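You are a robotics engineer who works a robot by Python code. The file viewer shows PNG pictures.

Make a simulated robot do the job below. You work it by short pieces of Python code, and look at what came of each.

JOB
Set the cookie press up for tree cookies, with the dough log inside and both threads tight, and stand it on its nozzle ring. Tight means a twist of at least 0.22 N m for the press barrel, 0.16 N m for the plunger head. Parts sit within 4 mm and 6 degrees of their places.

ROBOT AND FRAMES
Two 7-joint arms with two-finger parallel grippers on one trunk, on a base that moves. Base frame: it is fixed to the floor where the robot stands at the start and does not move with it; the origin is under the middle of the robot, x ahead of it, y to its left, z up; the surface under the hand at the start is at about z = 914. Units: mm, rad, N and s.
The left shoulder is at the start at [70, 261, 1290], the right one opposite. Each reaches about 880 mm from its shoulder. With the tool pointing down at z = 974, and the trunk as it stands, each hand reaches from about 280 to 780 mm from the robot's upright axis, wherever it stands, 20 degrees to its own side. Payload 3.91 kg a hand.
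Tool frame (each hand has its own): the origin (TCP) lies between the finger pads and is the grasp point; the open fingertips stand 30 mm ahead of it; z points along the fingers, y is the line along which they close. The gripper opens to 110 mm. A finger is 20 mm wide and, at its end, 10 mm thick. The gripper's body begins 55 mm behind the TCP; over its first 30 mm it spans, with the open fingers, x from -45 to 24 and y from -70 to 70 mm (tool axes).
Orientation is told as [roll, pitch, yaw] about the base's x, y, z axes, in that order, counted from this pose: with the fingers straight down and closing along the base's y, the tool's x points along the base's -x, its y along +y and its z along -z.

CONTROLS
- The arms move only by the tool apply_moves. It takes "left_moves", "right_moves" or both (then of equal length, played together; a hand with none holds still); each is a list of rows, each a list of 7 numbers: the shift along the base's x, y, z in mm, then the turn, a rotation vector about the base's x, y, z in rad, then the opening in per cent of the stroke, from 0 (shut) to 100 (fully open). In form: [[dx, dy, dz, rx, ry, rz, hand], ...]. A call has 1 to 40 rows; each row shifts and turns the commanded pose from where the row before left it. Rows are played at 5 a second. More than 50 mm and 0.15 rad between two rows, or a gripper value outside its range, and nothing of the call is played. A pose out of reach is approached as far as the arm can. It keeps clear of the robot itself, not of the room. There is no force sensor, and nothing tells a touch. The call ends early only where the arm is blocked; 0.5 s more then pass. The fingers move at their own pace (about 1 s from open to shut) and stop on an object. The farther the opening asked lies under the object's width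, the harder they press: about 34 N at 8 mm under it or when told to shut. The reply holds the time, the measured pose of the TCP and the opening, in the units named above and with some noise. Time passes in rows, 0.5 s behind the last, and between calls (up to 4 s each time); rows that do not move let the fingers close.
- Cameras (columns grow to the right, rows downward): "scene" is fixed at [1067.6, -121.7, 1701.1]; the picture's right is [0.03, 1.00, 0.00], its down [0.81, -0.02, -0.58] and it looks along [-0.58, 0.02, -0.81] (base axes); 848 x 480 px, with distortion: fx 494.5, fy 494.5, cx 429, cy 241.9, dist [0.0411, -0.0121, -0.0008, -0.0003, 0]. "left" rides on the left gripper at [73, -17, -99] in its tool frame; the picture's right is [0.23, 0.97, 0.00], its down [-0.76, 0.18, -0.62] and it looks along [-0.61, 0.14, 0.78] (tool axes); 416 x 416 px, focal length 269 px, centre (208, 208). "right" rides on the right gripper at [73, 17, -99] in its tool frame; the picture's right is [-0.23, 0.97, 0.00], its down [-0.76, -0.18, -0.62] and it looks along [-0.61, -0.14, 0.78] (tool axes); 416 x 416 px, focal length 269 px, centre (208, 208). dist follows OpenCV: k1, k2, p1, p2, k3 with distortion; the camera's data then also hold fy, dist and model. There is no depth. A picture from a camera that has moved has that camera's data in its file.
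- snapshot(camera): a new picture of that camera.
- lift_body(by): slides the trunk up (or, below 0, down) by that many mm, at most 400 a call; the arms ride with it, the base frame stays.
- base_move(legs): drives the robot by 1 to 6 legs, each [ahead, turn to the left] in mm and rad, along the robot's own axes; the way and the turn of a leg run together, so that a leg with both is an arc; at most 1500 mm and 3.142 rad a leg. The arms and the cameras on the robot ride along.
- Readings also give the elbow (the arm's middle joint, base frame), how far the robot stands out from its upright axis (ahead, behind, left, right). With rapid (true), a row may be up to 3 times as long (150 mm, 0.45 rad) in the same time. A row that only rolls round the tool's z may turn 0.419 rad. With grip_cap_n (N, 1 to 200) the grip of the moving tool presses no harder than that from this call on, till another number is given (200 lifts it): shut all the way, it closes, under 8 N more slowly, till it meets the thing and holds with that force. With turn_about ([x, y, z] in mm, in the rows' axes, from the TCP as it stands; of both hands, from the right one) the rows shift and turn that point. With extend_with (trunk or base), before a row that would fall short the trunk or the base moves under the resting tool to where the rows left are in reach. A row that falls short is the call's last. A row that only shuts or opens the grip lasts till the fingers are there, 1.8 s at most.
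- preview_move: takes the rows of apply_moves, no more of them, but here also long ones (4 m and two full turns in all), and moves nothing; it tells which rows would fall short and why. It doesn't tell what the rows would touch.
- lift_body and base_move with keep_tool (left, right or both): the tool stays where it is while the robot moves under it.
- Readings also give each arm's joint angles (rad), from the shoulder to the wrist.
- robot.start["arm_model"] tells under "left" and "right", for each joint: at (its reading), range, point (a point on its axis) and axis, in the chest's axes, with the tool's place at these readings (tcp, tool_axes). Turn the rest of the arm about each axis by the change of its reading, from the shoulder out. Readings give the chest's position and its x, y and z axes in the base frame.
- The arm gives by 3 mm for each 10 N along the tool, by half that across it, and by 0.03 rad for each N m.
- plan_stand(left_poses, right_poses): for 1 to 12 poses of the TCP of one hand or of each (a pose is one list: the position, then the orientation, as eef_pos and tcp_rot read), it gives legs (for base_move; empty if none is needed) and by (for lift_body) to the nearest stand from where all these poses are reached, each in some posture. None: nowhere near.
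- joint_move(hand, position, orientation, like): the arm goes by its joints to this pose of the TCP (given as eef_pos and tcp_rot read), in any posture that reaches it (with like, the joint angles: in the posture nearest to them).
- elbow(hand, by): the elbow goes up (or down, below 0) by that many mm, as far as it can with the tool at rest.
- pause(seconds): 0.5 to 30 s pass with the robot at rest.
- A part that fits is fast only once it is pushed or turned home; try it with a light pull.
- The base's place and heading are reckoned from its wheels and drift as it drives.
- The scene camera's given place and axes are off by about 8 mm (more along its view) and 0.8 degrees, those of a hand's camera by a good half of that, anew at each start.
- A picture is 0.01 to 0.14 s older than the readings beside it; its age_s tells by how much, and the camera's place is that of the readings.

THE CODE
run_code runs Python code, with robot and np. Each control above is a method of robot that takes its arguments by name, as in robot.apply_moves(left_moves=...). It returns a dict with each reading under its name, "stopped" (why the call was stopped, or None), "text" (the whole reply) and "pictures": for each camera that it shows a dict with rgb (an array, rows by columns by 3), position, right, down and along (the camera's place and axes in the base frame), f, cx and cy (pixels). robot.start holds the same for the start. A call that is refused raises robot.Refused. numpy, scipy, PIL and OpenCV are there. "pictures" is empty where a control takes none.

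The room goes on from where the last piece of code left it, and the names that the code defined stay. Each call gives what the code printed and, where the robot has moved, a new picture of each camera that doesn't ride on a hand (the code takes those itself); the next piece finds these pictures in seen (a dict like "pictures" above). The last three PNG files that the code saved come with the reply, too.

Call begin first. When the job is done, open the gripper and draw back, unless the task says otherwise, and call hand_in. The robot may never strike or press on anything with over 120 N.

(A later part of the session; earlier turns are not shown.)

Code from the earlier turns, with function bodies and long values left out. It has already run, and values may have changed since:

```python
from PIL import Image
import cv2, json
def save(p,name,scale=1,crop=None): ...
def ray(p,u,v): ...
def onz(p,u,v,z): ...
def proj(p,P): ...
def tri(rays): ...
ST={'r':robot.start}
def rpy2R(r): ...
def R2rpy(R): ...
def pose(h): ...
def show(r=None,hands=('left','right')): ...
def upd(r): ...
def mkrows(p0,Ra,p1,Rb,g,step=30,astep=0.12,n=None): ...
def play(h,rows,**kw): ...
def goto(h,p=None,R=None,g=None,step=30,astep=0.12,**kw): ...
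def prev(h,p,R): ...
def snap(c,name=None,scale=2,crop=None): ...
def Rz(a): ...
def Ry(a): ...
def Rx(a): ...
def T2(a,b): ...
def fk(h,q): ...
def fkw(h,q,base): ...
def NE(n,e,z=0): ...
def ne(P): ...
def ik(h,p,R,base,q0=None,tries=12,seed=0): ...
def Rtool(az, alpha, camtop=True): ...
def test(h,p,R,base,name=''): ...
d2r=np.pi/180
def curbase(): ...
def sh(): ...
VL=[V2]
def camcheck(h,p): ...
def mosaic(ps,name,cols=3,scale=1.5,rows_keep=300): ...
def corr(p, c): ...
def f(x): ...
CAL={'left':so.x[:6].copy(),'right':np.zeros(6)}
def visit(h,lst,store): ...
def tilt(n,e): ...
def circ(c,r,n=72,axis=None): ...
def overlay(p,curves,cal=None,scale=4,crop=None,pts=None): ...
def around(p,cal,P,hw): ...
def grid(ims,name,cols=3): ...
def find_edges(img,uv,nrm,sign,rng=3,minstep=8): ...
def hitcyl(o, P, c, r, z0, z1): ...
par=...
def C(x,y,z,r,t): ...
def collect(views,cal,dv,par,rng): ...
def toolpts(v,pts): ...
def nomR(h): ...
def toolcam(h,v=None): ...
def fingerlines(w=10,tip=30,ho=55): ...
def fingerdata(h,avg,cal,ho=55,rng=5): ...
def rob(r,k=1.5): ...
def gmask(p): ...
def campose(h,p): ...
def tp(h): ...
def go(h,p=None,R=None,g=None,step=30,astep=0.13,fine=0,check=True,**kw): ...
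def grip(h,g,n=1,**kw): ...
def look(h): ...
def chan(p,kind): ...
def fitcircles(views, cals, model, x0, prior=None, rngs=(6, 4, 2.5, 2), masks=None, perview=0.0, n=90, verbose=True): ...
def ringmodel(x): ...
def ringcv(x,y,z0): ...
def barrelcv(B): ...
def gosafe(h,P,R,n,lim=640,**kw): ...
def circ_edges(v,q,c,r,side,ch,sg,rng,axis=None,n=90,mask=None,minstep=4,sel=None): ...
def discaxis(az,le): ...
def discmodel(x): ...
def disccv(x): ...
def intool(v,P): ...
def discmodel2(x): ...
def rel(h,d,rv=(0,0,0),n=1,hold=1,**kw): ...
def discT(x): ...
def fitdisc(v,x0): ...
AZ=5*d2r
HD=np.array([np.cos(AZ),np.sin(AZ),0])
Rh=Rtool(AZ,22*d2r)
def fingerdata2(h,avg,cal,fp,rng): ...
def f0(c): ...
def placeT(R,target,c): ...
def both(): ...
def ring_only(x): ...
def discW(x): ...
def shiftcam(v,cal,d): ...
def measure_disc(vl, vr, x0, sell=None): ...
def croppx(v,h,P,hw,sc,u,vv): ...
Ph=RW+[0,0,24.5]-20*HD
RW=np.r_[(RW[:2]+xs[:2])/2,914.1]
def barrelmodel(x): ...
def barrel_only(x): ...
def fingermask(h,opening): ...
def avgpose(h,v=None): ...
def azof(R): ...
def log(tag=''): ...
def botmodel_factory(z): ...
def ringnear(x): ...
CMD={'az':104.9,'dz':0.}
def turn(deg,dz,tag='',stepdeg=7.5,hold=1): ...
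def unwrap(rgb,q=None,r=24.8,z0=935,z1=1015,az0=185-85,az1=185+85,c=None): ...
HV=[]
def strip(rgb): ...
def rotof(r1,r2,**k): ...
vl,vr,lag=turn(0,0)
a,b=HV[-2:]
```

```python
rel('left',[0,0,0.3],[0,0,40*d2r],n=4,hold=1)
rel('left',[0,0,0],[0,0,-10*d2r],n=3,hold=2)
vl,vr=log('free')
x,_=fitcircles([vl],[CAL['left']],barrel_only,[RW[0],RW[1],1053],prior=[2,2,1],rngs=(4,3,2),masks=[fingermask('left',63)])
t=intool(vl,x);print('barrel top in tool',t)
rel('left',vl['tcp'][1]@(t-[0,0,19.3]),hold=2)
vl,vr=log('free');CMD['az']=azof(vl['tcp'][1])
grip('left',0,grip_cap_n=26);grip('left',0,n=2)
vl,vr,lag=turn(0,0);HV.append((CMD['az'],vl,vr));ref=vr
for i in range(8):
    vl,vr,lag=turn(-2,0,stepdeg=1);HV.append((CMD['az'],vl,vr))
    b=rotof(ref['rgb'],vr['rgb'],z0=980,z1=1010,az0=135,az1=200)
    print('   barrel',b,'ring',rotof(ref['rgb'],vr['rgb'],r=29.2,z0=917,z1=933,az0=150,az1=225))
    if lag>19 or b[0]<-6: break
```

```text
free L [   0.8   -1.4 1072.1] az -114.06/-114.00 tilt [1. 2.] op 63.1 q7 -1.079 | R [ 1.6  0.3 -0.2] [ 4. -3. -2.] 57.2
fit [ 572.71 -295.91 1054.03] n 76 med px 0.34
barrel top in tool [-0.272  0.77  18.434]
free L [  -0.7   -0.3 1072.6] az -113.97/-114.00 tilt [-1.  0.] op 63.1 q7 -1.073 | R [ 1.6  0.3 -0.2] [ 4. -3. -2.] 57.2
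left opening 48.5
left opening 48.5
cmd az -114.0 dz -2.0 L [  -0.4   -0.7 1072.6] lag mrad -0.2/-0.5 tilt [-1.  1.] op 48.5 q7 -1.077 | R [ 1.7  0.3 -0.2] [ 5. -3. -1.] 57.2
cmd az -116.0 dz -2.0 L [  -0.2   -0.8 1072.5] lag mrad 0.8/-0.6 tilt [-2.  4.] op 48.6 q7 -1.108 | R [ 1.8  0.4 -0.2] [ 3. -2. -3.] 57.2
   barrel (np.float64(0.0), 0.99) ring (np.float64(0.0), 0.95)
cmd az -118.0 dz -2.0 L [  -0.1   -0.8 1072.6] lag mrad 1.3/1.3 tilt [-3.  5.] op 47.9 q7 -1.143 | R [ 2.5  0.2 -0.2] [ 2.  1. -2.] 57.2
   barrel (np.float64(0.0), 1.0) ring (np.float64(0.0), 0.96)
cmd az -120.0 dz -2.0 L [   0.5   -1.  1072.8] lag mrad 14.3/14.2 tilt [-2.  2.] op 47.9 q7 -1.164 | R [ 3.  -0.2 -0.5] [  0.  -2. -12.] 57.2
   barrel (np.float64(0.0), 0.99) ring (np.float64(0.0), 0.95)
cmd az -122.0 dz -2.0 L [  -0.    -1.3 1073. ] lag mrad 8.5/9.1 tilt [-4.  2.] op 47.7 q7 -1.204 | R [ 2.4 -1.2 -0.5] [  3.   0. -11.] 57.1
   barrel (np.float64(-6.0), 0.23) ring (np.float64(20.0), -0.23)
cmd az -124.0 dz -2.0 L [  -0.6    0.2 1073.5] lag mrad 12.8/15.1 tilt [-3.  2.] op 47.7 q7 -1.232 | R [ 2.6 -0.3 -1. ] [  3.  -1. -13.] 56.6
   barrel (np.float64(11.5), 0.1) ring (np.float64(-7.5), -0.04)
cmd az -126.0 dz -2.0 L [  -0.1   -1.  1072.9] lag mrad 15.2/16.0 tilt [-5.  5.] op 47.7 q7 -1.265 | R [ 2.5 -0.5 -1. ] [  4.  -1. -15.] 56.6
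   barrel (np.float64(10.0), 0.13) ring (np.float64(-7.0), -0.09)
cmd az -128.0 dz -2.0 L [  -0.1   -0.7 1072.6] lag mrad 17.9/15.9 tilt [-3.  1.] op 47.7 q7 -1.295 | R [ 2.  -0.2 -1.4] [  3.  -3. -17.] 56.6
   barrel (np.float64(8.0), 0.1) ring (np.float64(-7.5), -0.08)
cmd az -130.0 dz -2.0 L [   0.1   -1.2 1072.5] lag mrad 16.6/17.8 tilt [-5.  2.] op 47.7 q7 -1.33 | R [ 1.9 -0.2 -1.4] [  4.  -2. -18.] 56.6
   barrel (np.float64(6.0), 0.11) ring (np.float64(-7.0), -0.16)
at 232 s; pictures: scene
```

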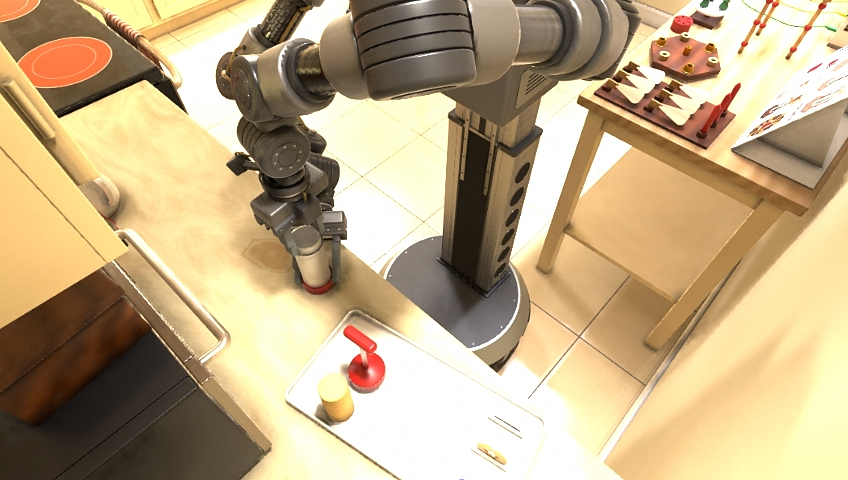

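```python
grid([overlay(h[2],[],None,1.5,(0,0,416,290)) for h in [HV[-7],HV[-6],HV[-5],HV[-4],HV[-2],HV[-1]]],'m.png',3)
grid([strip(h[2]['rgb']) for h in HV[-6:]],'m2.png',6)
```

```text
at 232 s; pictures: m.png, m2.png
```

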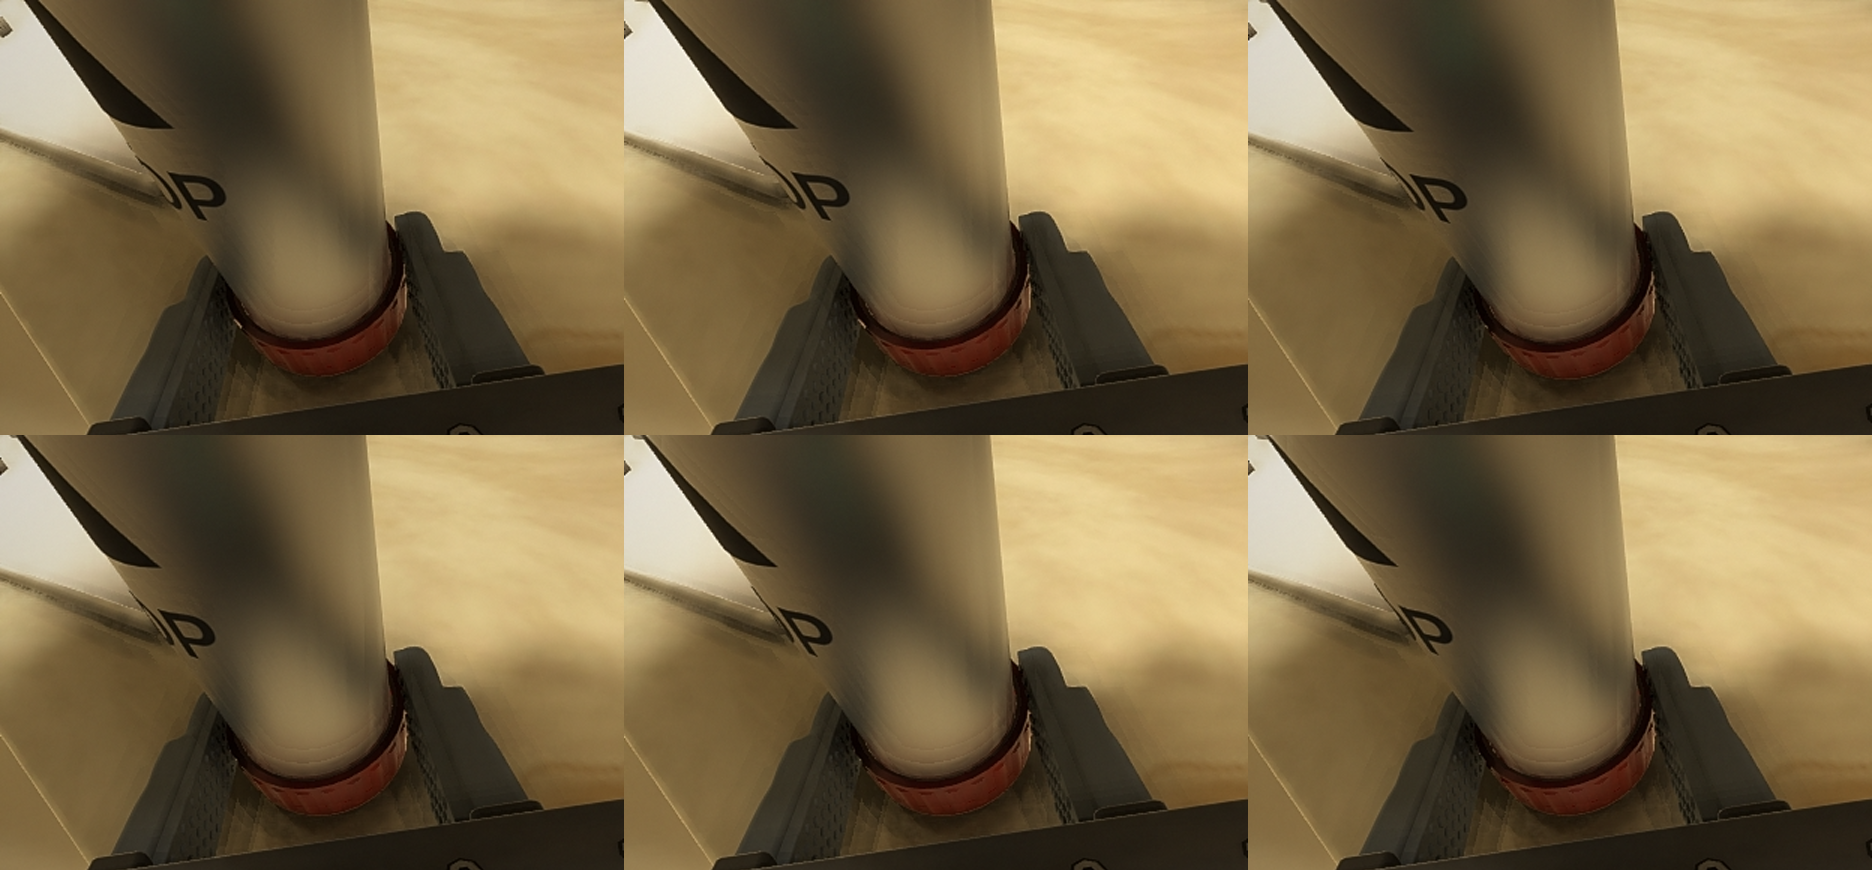

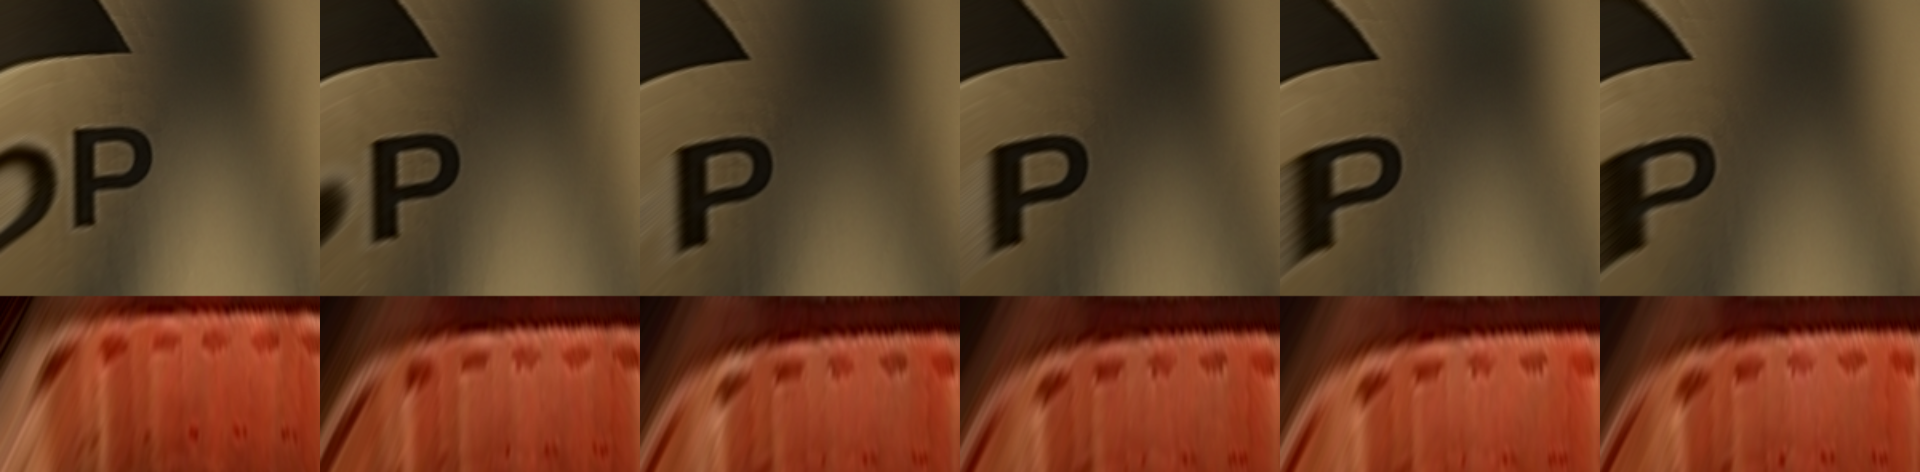

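```python
rel('left',[0,0,0],[0,0,0.8*d2r]);grip('left',60);vl,vr=log('open')
VT=[]
P,R=tp('left')
go('left',[RW[0],RW[1],1125],R);VT.append(look('left'))
for az in (-10,110):
    go('left',[RW[0],RW[1],1125],Rtool(az*d2r,90*d2r));VT.append(look('left'))
xt,_=fitcircles(VT,[CAL['left']]*3,barrel_only,[RW[0],RW[1],1052],prior=[3,3,2],rngs=(4,3,2),perview=0.6)
DG=np.array([par['dx'],par['dy'],1015.5])
go('left',[RW[0],RW[1],1150],Rtool(110*d2r,90*d2r))
go('left',[DG[0]-10,DG[1]+10,1125],Rtool(144*d2r,90*d2r),g=60)
VG=[look('left')]
go('left',[DG[0],DG[1],1075],Rtool(144*d2r,90*d2r),g=60)
VG.append(look('left'))
def doughmodel(x): return [([x[0],x[1],x[2]],x[3],1,'L',0),([x[0],x[1],918],x[3],-1,'B',1)]
vs=VG+[VL[i] for i in(1,2,4,7,12)]
xg,dd=fitcircles(vs,[CAL['left']]*len(vs),lambda x:[([x[0],x[1],x[2]],x[3],1,'B',1)],[*DG,20.8],prior=[2,2,2,1],rngs=(3,2,2),perview=0.6)
grid([overlay(v,[circ(xg[:3],xg[3]),circ([xg[0],xg[1],918],xg[3])],CAL['left'],2.2,(0,0,416,300)) for v in VG],'m.png',2)
grid([overlay(v,[circ(m[0],m[1]) for m in barrel_only(xt)],CAL['left'],3,around(v,CAL['left'],xt,100)) for v in VT],'m2.png',3)
```

```text
left opening 66.0
open L [   0.1   -1.  1072.4] az -129.15/-129.12 tilt [-4.  0.] op 66.0 q7 -1.332 | R [ 2.5 -0.2 -0.8] [ 5. -3. -2.] 56.6
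left at [ 572.6 -294.  1125.5] ne [ 615.  191. 1125.] err [0.6 0.7 0.5] [0.2 0.8 0.4] open 66.0 q [ 2.11  0.07 -2.12  1.82 -0.95  0.4  -1.33] elb [ 533.  396. 1500.]
left at [ 572.5 -294.  1126.1] ne [ 615.  191. 1126.] err [0.6 0.7 1.1] [0.4 3.3 1.2] open 66.0 q [ 1.97  0.12 -1.91  1.79 -1.2   0.33  0.68] elb [ 549.  414. 1460.]
left at [ 571.8 -293.  1124.4] ne [ 613.  191. 1124.] err [-0.2  1.8 -0.6] [-0.5  1.8  3.7] open 66.0 q [ 1.95  0.12 -1.88  1.79 -1.23  0.31  2.77] elb [ 554.  414. 1451.]
fit [ 571.31 -294.99 1053.68] n 229 med px 0.32
left at [ 572.5 -295.1 1149. ] ne [ 615.  190. 1149.] err [ 0.5 -0.4 -1. ] [-1.8  0.4 -6. ] open 66.0 q [ 1.99  0.13 -1.86  1.78 -1.26  0.36  2.75] elb [ 543.  415. 1468.]
left at [ 801.1 -219.9 1125.4] ne [ 726.  404. 1125.] err [-0.6 -0.5  0.4] [0.1 2.1 4.6] open 66.0 q [ 1.94  0.45 -2.06  1.43 -1.3   0.38  2.65] elb [ 529.  535. 1434.]
left at [ 810.4 -228.8 1075.3] ne [ 739.  404. 1075.] err [-1.3  0.6  0.3] [-1.2  2.6  2.1] open 66.0 q [ 1.86  0.42 -2.11  1.35 -1.21  0.35  2.63] elb [ 538.  524. 1402.]
fit [ 811.45 -229.29 1016.61   20.88] n 323 med px 0.16
at 247 s; pictures: scene, m.png, m2.png
```

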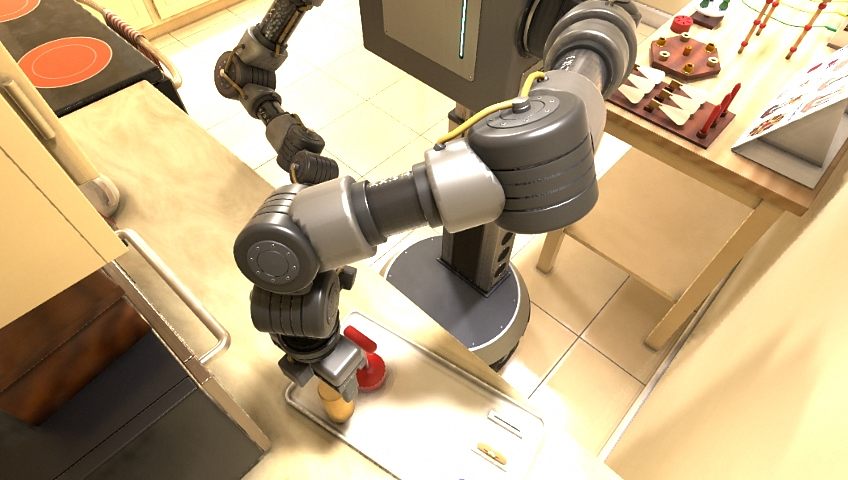

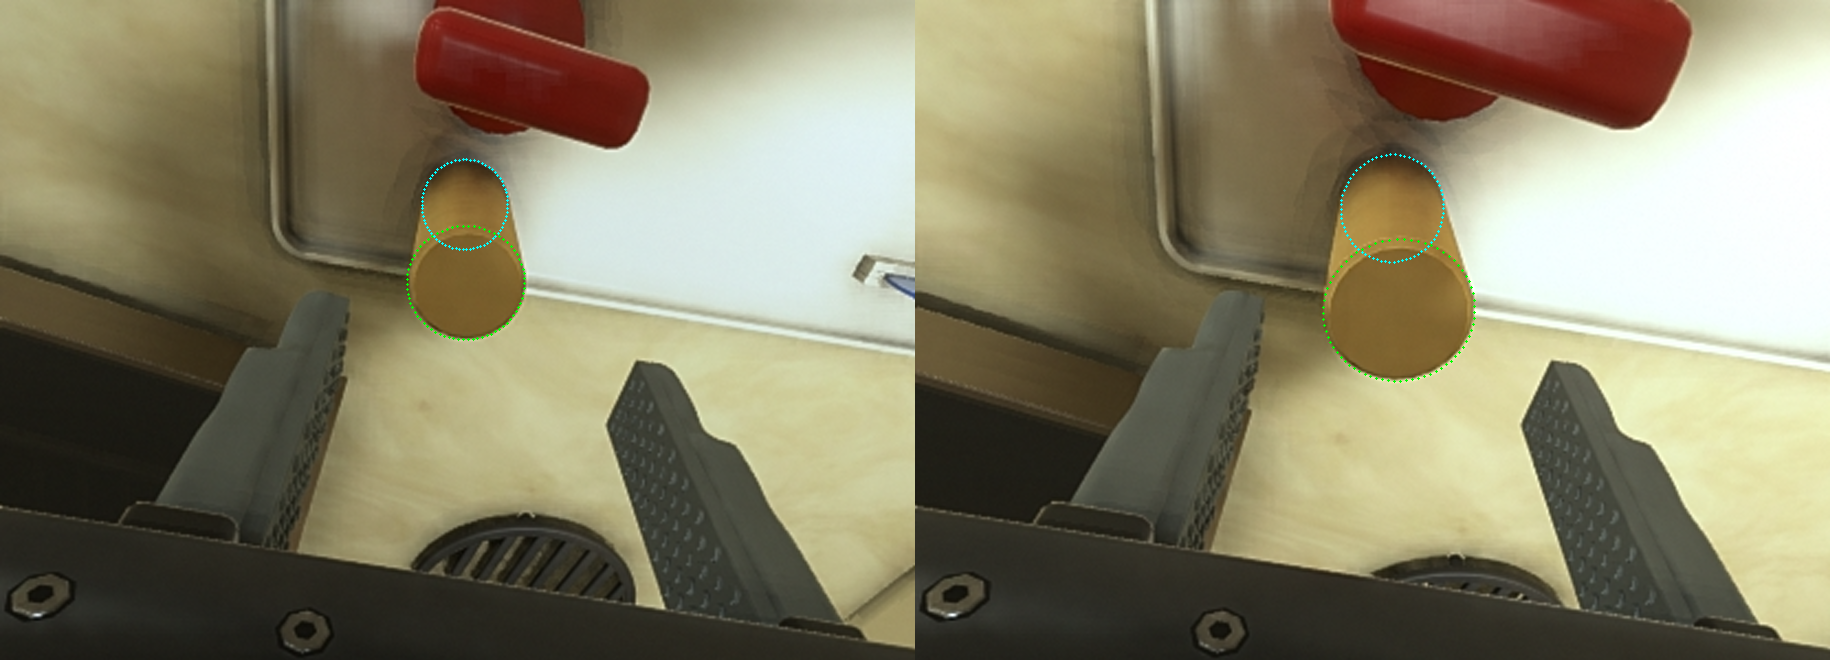

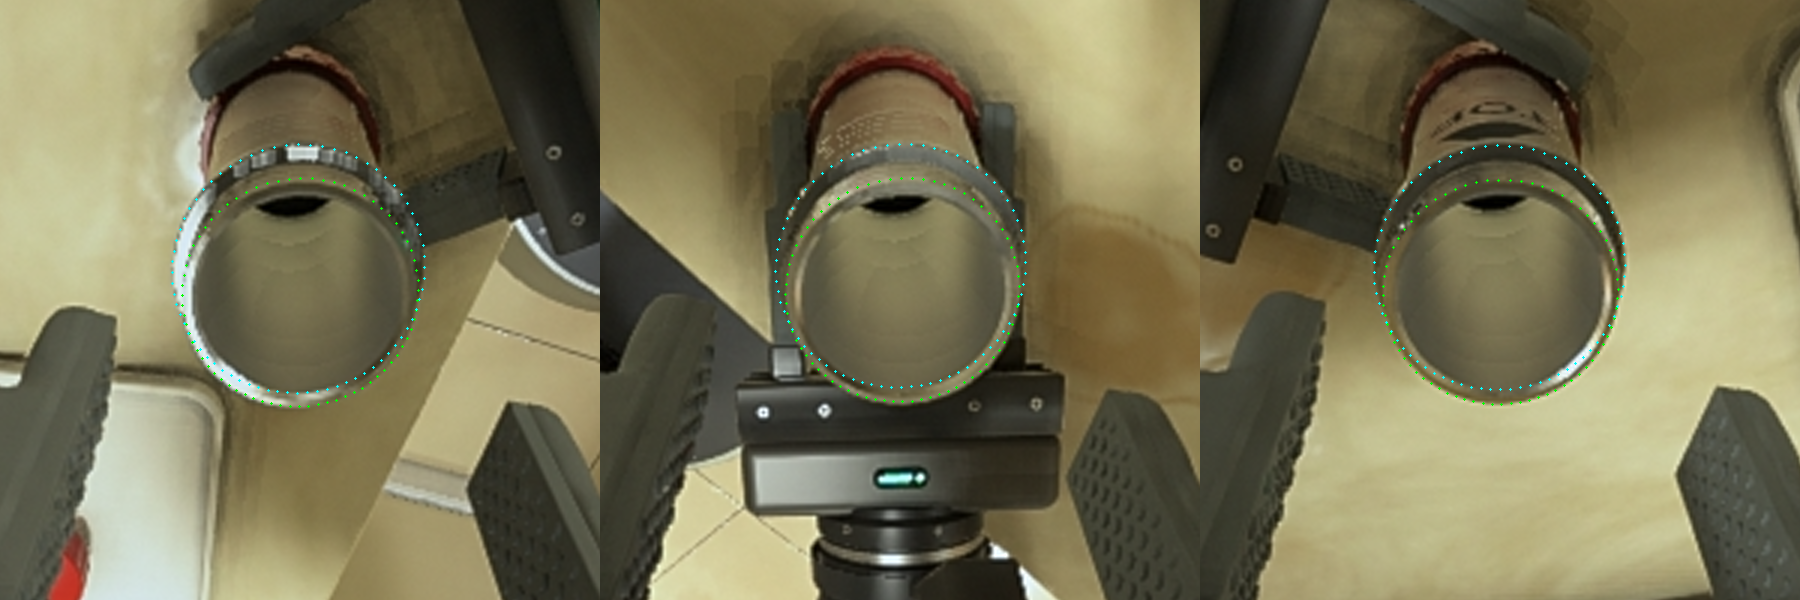

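```python
BT=xt.copy()
Rg=Rtool(144*d2r,90*d2r)
go('left',[xg[0],xg[1],1031.5],Rg,step=10)
v=look('left');x,_=fitcircles([v],[CAL['left']],lambda x:[([x[0],x[1],x[2]],xg[3],1,'B',1),([x[0],x[1],918],xg[3],-1,'B',1)],xg[:3],prior=[2,2,.7],rngs=(4,3,2),masks=[fingermask('left',66)])
t=intool(v,x);print('dough top in tool',t)
if np.abs(t[:2]).max()>0.5: rel('left',v['tcp'][1]@np.r_[t[:2]*0.8,0],hold=2)
grip('left',0,grip_cap_n=8);grip('left',0,n=2)
va=look('left');print(va['tcp'][0],avgpose('left',va)[0]);zg=avgpose('left',va)[0][2]
rel('left',[0,0,20],n=4,hold=2)
vb=look('left');print(ST['r']['left_opening'])
grid([overlay(v,[],None,3,(70,0,350,290)) for v in (va,vb)],'m.png',2)
```

```text
left at [ 812.4 -230.4 1030.7] ne [ 741.  405. 1031.] err [ 0.9 -1.1 -0.8] [-0.3 -6.4 -6.6] open 66.0 q [ 1.77  0.41 -2.11  1.33 -1.16  0.28  2.62] elb [ 549.  523. 1374.]
fit [ 811.25 -230.25 1016.58] n 74 med px 0.22
dough top in tool [ 1.105 -0.57  14.059]
left opening 41.6
left opening 41.6
[ 810.823 -228.929 1029.713] [ 811.361 -229.565 1030.306]
41.6
at 253 s; pictures: scene, m.png
```

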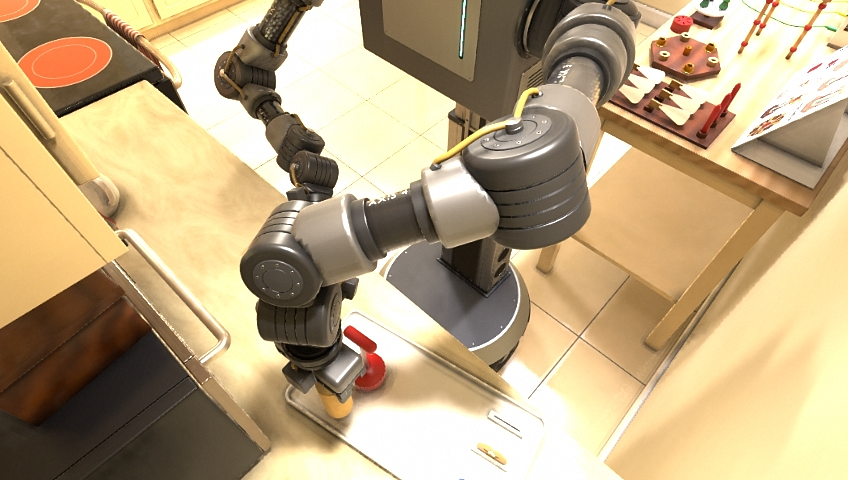

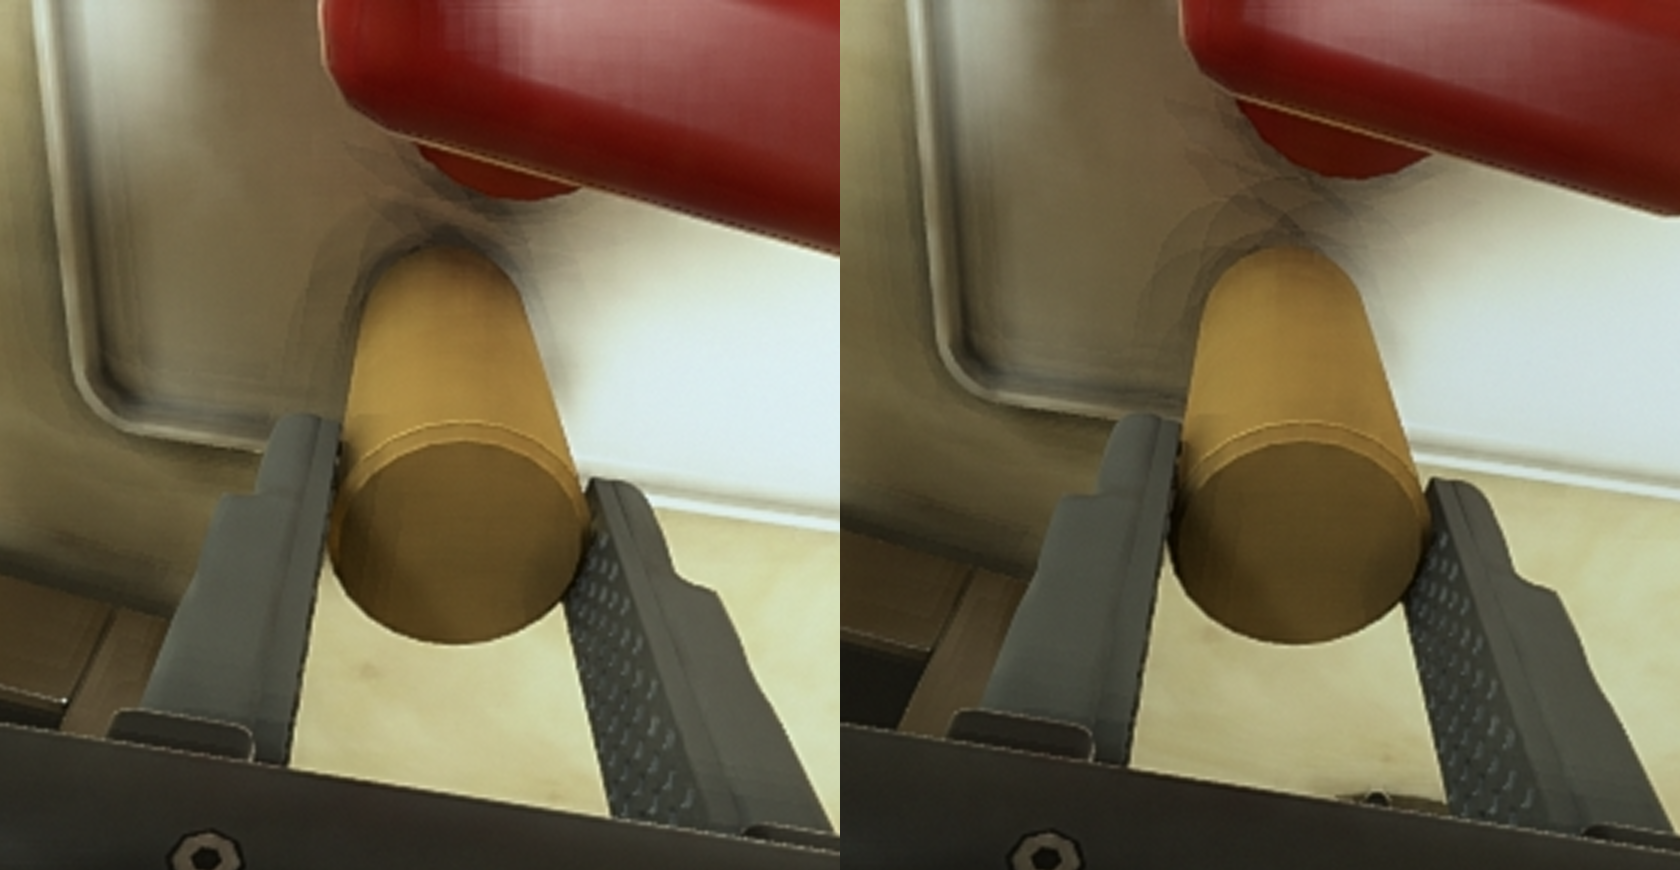

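```python
dl=zg-918
go('left',NE(735,490,1090),Rg,step=15)
go('left',NE(690,495,1205),Rg,step=18)
Rg2=Rtool(95*d2r,90*d2r)
go('left',[BT[0],BT[1],1205],Rg2,step=18)
go('left',[BT[0],BT[1],BT[2]+dl+6],Rg2,step=10)
def doughcheck():
    v=look('left');Pt,Rt=v['tcp'];mk=fingermask('left',42)
    xa,_=fitcircles([v],[CAL['left']],lambda x:[([x[0],x[1],x[2]],xg[3],-1,'B',1)],Pt+Rt@[0,0,dl],prior=[2,2,.1],rngs=(3,2,2),masks=[mk],verbose=False)
    xc,_=fitcircles([v],[CAL['left']],lambda x:barrel_only(x)[1:],BT,prior=[2,2,.1],rngs=(3,2,2),masks=[mk],verbose=False)
    print('dough bottom',xa,'barrel top',xc,'diff',xa-xc,'op',ST['r']['left_opening'])
    Image.fromarray(overlay(v,[circ(xa,xg[3])]+[circ(m[0],m[1]) for m in barrel_only(xc)],CAL['left'],5,(110,20,320,240))).save('m.png')
    return xa,xc
xa,xc=doughcheck()
```

```text
left at [ 869.7 -162.4 1092. ] ne [ 734.  493. 1092.] err [1.9 2.7 2. ] [-0.8 -3.3  3.1] open 41.6 q [ 1.91  0.56 -2.16  1.33 -1.24  0.37  2.45] elb [ 513.  575. 1413.]
left at [ 838.2 -132.4 1203.4] ne [ 691.  493. 1203.] err [-1.  -2.4 -1.6] [ 2.3  2.7 -2.8] open 41.6 q [ 2.2   0.6  -2.23  1.53 -1.33  0.52  2.52] elb [ 469.  589. 1493.]
left at [ 571.3 -295.1 1204.7] ne [ 614.  190. 1205.] err [ 0.  -0.1 -0.3] [1.8 3.1 3.1] open 41.6 q [ 2.17  0.11 -1.94  1.76 -1.16  0.54  2.5 ] elb [ 512.  409. 1525.]
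left at [ 572.9 -293.3 1171.6] ne [ 614.  192. 1172.] err [ 1.6  1.7 -0.3] [ 3.   2.2 -5.5] open 41.6 q [ 2.11  0.11 -1.95  1.79 -1.14  0.46  2.51] elb [ 528.  409. 1507.]
dough bottom [ 572.335 -291.365 1059.333] barrel top [ 571.774 -294.304 1053.676] diff [0.561 2.939 5.657] op 41.6
at 263 s; pictures: scene, m.png
```

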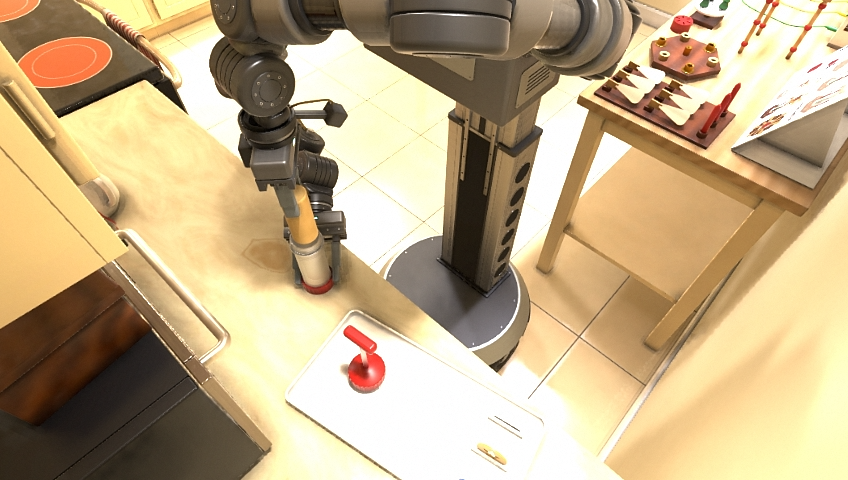

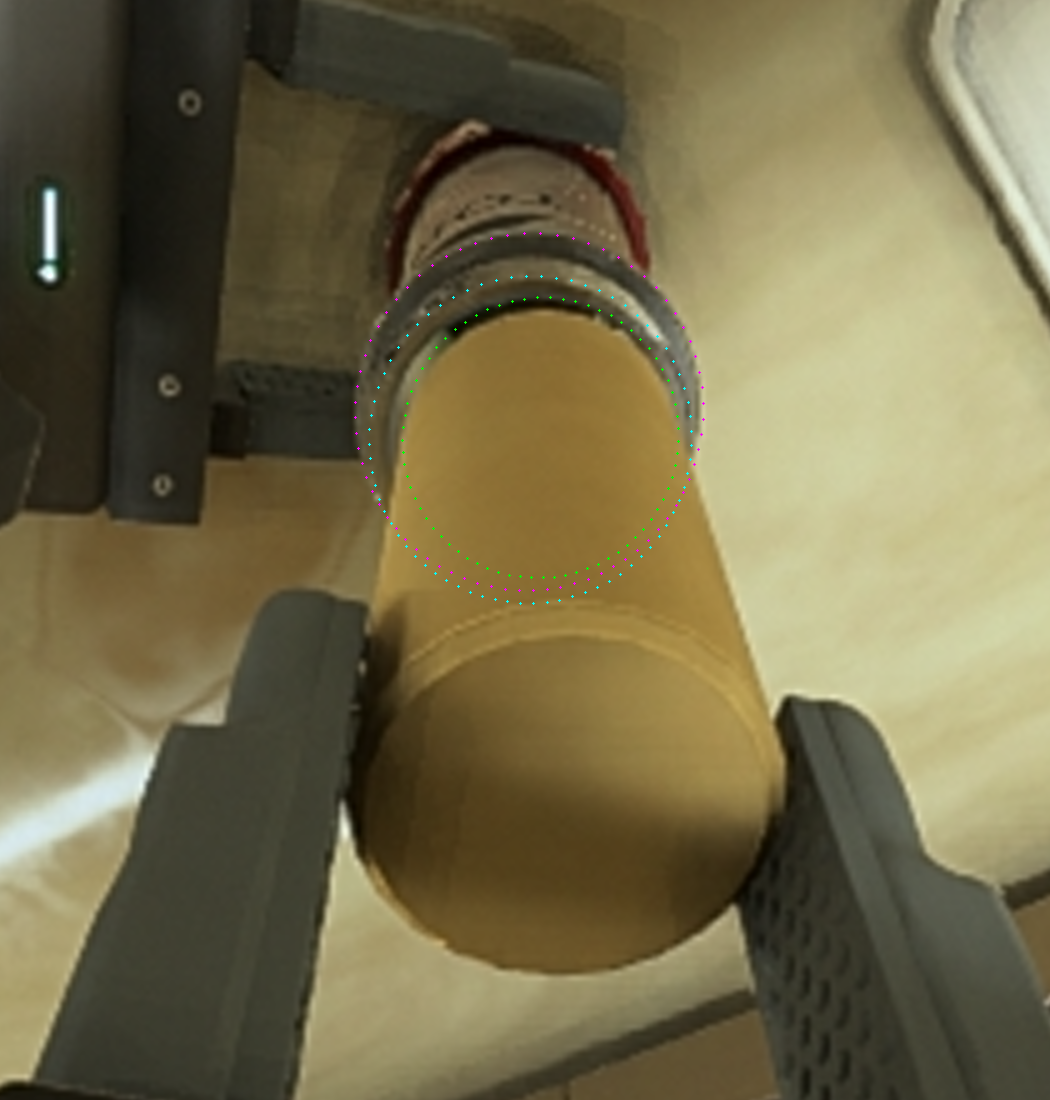

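```python
_chan=chan
def chan(p,kind):
    if kind=='Y': a=p['rgb'].astype(float);return a[...,2]-a[...,0]
    return _chan(p,kind)
def doughcheck():
    v=look('left');Pt,Rt=v['tcp'];mk=fingermask('left',42)
    xa,_=fitcircles([v],[CAL['left']],lambda x:[([x[0],x[1],x[2]+1.5],xg[3],-1,'Y',1)],Pt+Rt@[0,0,dl],prior=[2,2,.1],rngs=(3,2,2),masks=[mk],verbose=False)
    xc,_=fitcircles([v],[CAL['left']],lambda x:barrel_only(x)[1:],BT,prior=[2,2,.1],rngs=(3,2,2),masks=[mk],verbose=False)
    print('dough bottom',xa,'barrel top',xc,'diff',xa-xc,'op',ST['r']['left_opening'])
    Image.fromarray(overlay(v,[circ(xa+[0,0,1.5],xg[3])]+[circ(m[0],m[1]) for m in barrel_only(xc)],CAL['left'],5,(110,20,320,240))).save('m.png')
    return xa,xc
rel('left',[-0.8,-1.2,-3],hold=2)
xa,xc=doughcheck()
if np.abs((xa-xc)[:2]).max()>0.6:
    rel('left',np.r_[(xc-xa)[:2]*0.8,0],hold=2);xa,xc=doughcheck()
rel('left',[0,0,-10],n=5,hold=2);log('in 7')
v=look('left');save(v,'a.png',4,(110,20,320,240))
```

```text
dough bottom [ 571.127 -294.307 1056.448] barrel top [ 570.922 -294.937 1053.676] diff [0.204 0.63  2.772] op 41.6
dough bottom [ 571.132 -294.406 1056.783] barrel top [ 570.919 -294.976 1053.677] diff [0.213 0.57  3.107] op 41.6
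in 7 L [   0.2   -0.6 1160.5] az 94.66/94.57 tilt [-2.  3.] op 41.6 q7 2.515 | R [ 2.8  0.3 -0.4] [ 6. -2. -2.] 56.6
at 266 s; pictures: scene, m.png, a.png
```

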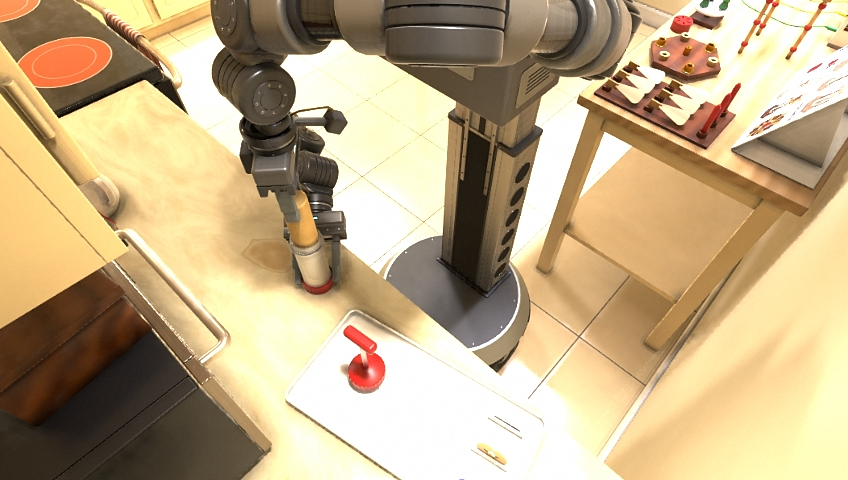

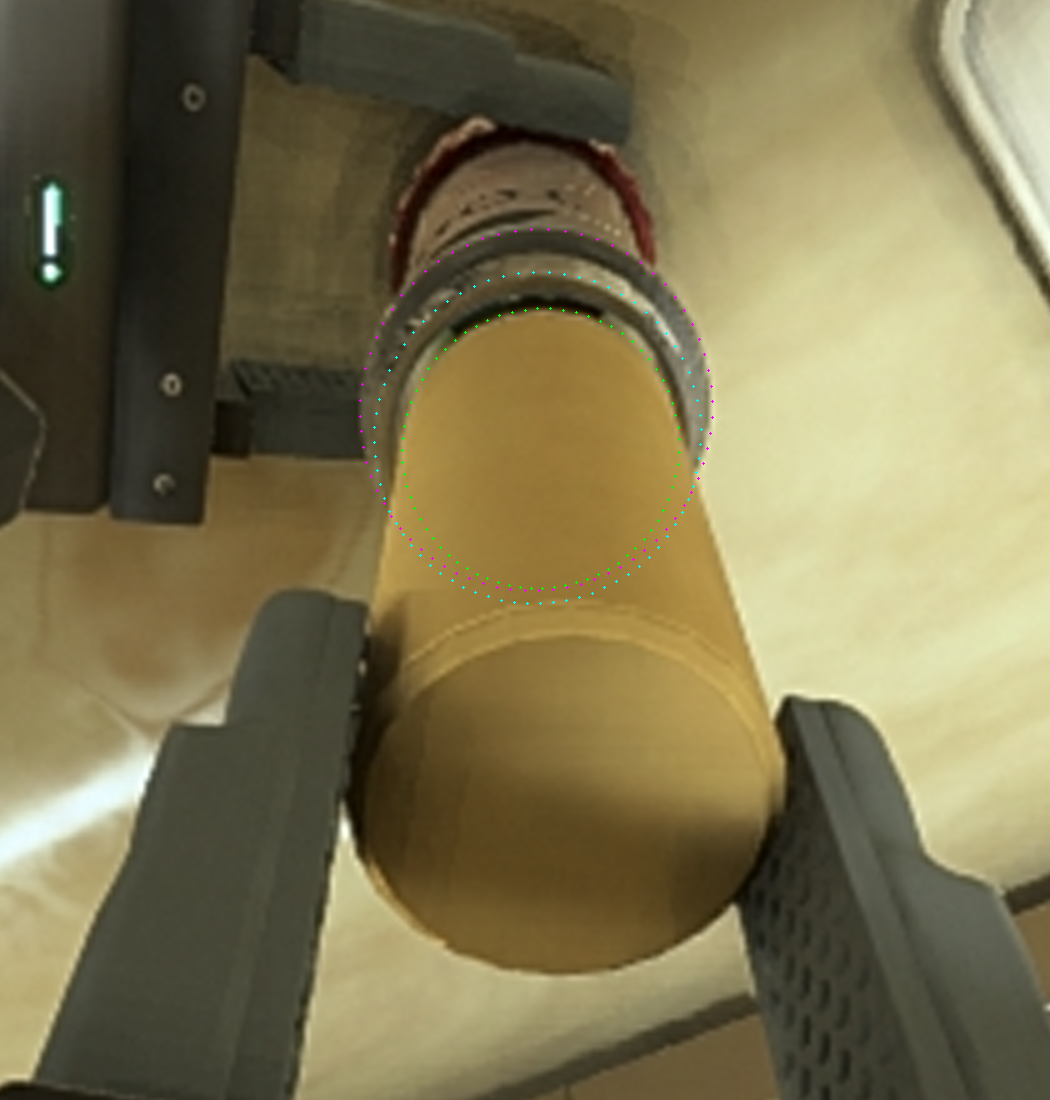

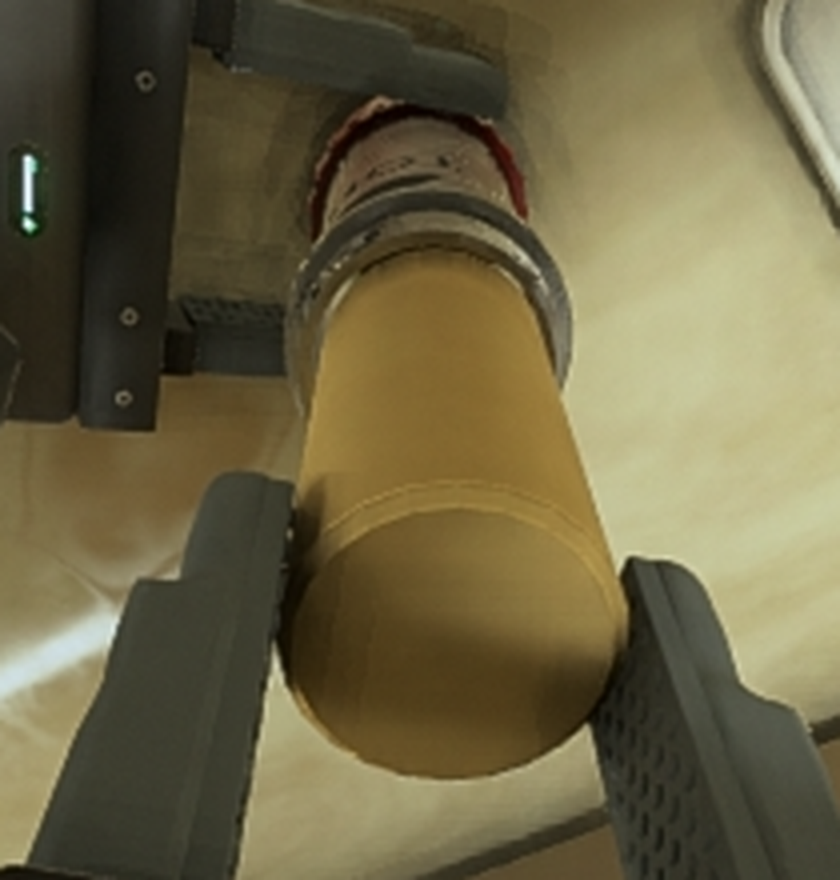

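```python
rel('left',[0,0,-35],n=7,hold=1);log('in 42')
rel('left',[0,0,-33],n=7,hold=2);log('in 75')
z=avgpose('left')[0][2]
rel('left',[0,0,1085.3-z],n=3,hold=2);vl,vr=log('at rim')
grip('left',48);grip('left',48,n=2)
vl2,vr2=log('released')
rel('left',[0,0,30],n=3)
go('left',[BT[0]+8,BT[1]-55,1135],Rg2,g=75)
vl3=look('left')
grid([overlay(v,[],None,2.2,(60,0,360,290)) for v in (vl,vl2,vl3)],'m.png',3)
```

```text
in 42 L [  -1.2   -1.2 1124. ] az 94.77/94.57 tilt [-3.  2.] op 41.6 q7 2.531 | R [ 2.7  0.4 -0.4] [ 6. -2. -2.] 56.6
in 75 L [  -1.1   -0.5 1092.4] az 94.65/94.57 tilt [-2.  4.] op 41.6 q7 2.531 | R [ 2.8  0.4 -0.4] [ 6. -2. -2.] 56.6
at rim L [  -0.3   -0.9 1084.4] az 94.74/94.57 tilt [-3.  1.] op 41.6 q7 2.527 | R [ 2.8  0.3 -0.4] [ 6. -2. -2.] 56.6
left opening 52.7
left opening 52.7
released L [  -0.7   -0.  1085. ] az 94.73/94.57 tilt [-2.  3.] op 52.7 q7 2.529 | R [ 2.7  0.4 -0.5] [ 7. -2. -2.] 56.6
left at [ 579.4 -347.8 1134.9] ne [ 657.  158. 1135.] err [ 0.   2.2 -0.1] [-1.3 -2.1  3.5] open 82.7 q [ 2.02 -0.02 -2.03  1.54 -1.12  0.46  2.41] elb [ 543.  363. 1470.]
at 273 s; pictures: scene, m.png
```

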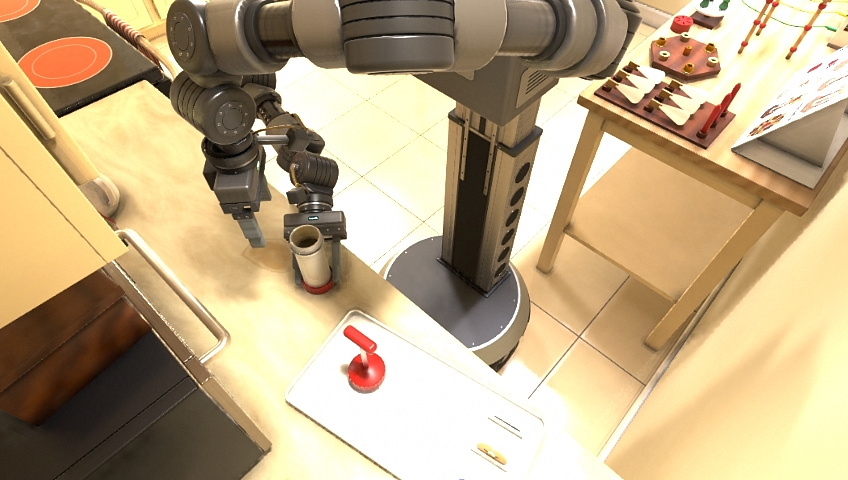

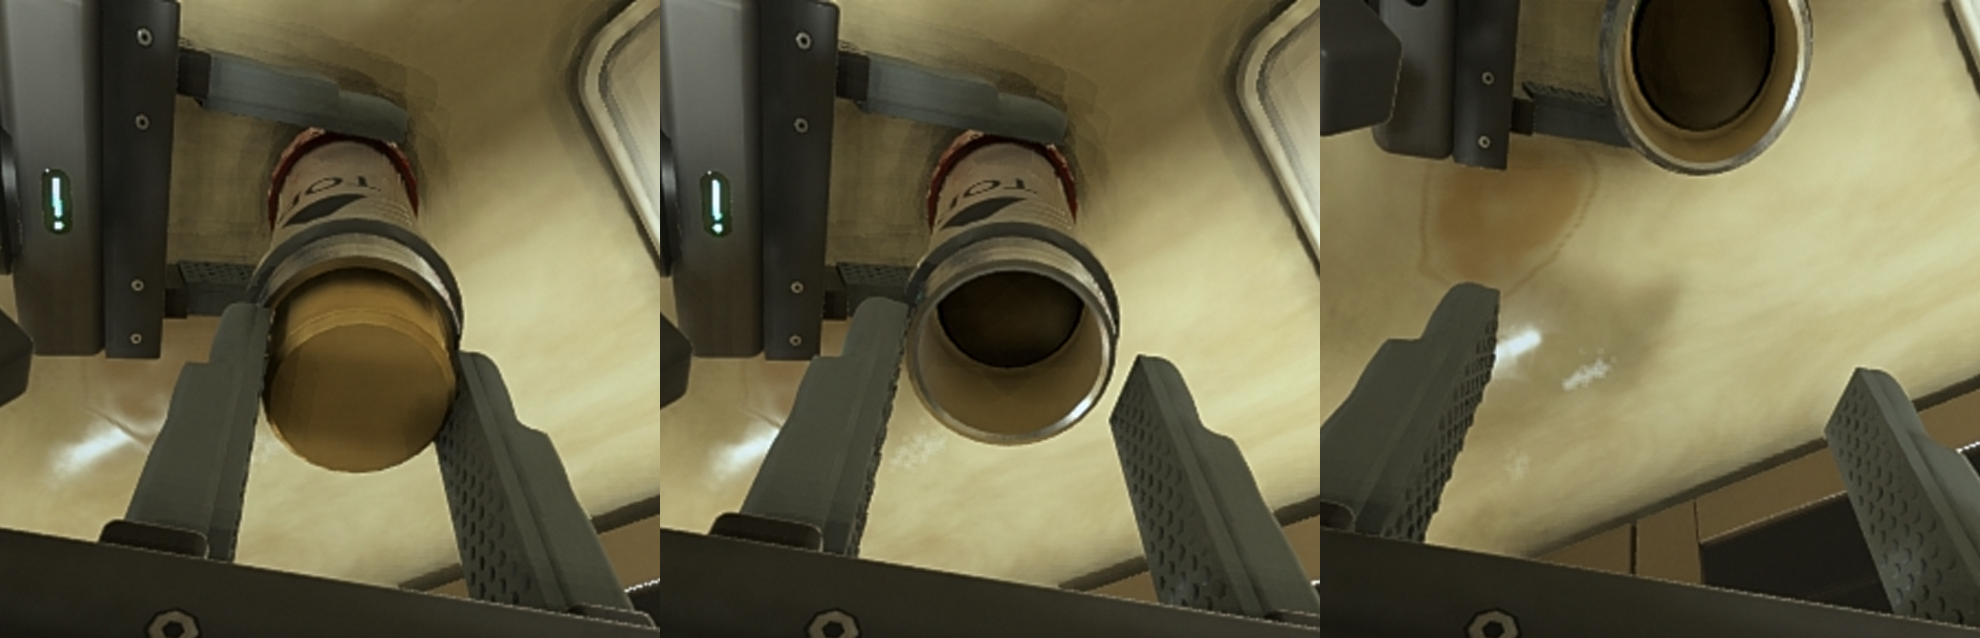

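```python
x,_=fitcircles([vl2,vl3],[CAL['left']]*2,lambda x:[([x[0],x[1],x[2]],20.0,1,'L',-1)],[BT[0],BT[1],1021.5],prior=[1,1,4],rngs=(3,2,2))
a=[overlay(v,[circ([BT[0],BT[1],1021.5],20.9),circ(BT,22.3)],CAL['left'],4,around(v,CAL['left'],BT-[0,0,10],70)) for v in (vl2,vl3)]
go('left',NE(670,330,1180),Rtool(30*d2r,90*d2r),g=60)
grip('right',72)
Rh2=Rtool(AZ,10*d2r)
go('right',Ph+[0,0,25],Rh,step=10)
Ph2=np.array([BT[0],BT[1],996])-HD*10
go('right',Ph2,Rh2,step=10,astep=0.06)
vr=look('right')
a.append(cv2.resize(overlay(vr,[circ(m[0],m[1]) for m in barrel_only(BT)]+ringcv(BT[0],BT[1],914)[:2],CAL['right'],2,(0,0,416,416)),(560,560)))
grid(a,'m.png',3)
Image.fromarray(overlay(vr,[circ(m[0],m[1]) for m in barrel_only(BT)],CAL['right'],3,(0,0,416,300))).save('a.png')
```

```text
fit [ 569.44 -293.27 1026.71] n 90 med px 0.48
left at [ 709.7 -234.6 1178.8] ne [ 671.  330. 1179.] err [ 0.4 -0.9 -1.2] [-2.3 -1.8  1.5] open 67.8 q [ 2.19  0.34 -2.2   1.73 -1.08  0.5   1.05] elb [ 508.  500. 1519.]
right opening 79.5
right at [ 550.4 -297.3  963.7] ne [601. 173. 964.] err [-1.5 -0.9 -0. ] [-1.8 -2.1 -2.8] open 79.5 q [ 0.69  0.46 -1.53  1.97  0.26 -0.7  -2.39] elb [ 436. -266. 1049.]
right at [ 561.7 -295.4  997.2] ne [608. 183. 997.] err [0.3 0.5 1.2] [-4.   3.7  0.4] open 79.5 q [ 0.64  0.44 -1.5   1.96  0.43 -0.52 -2.53] elb [ 422. -256. 1039.]
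at 280 s; pictures: scene, m.png, a.png
```

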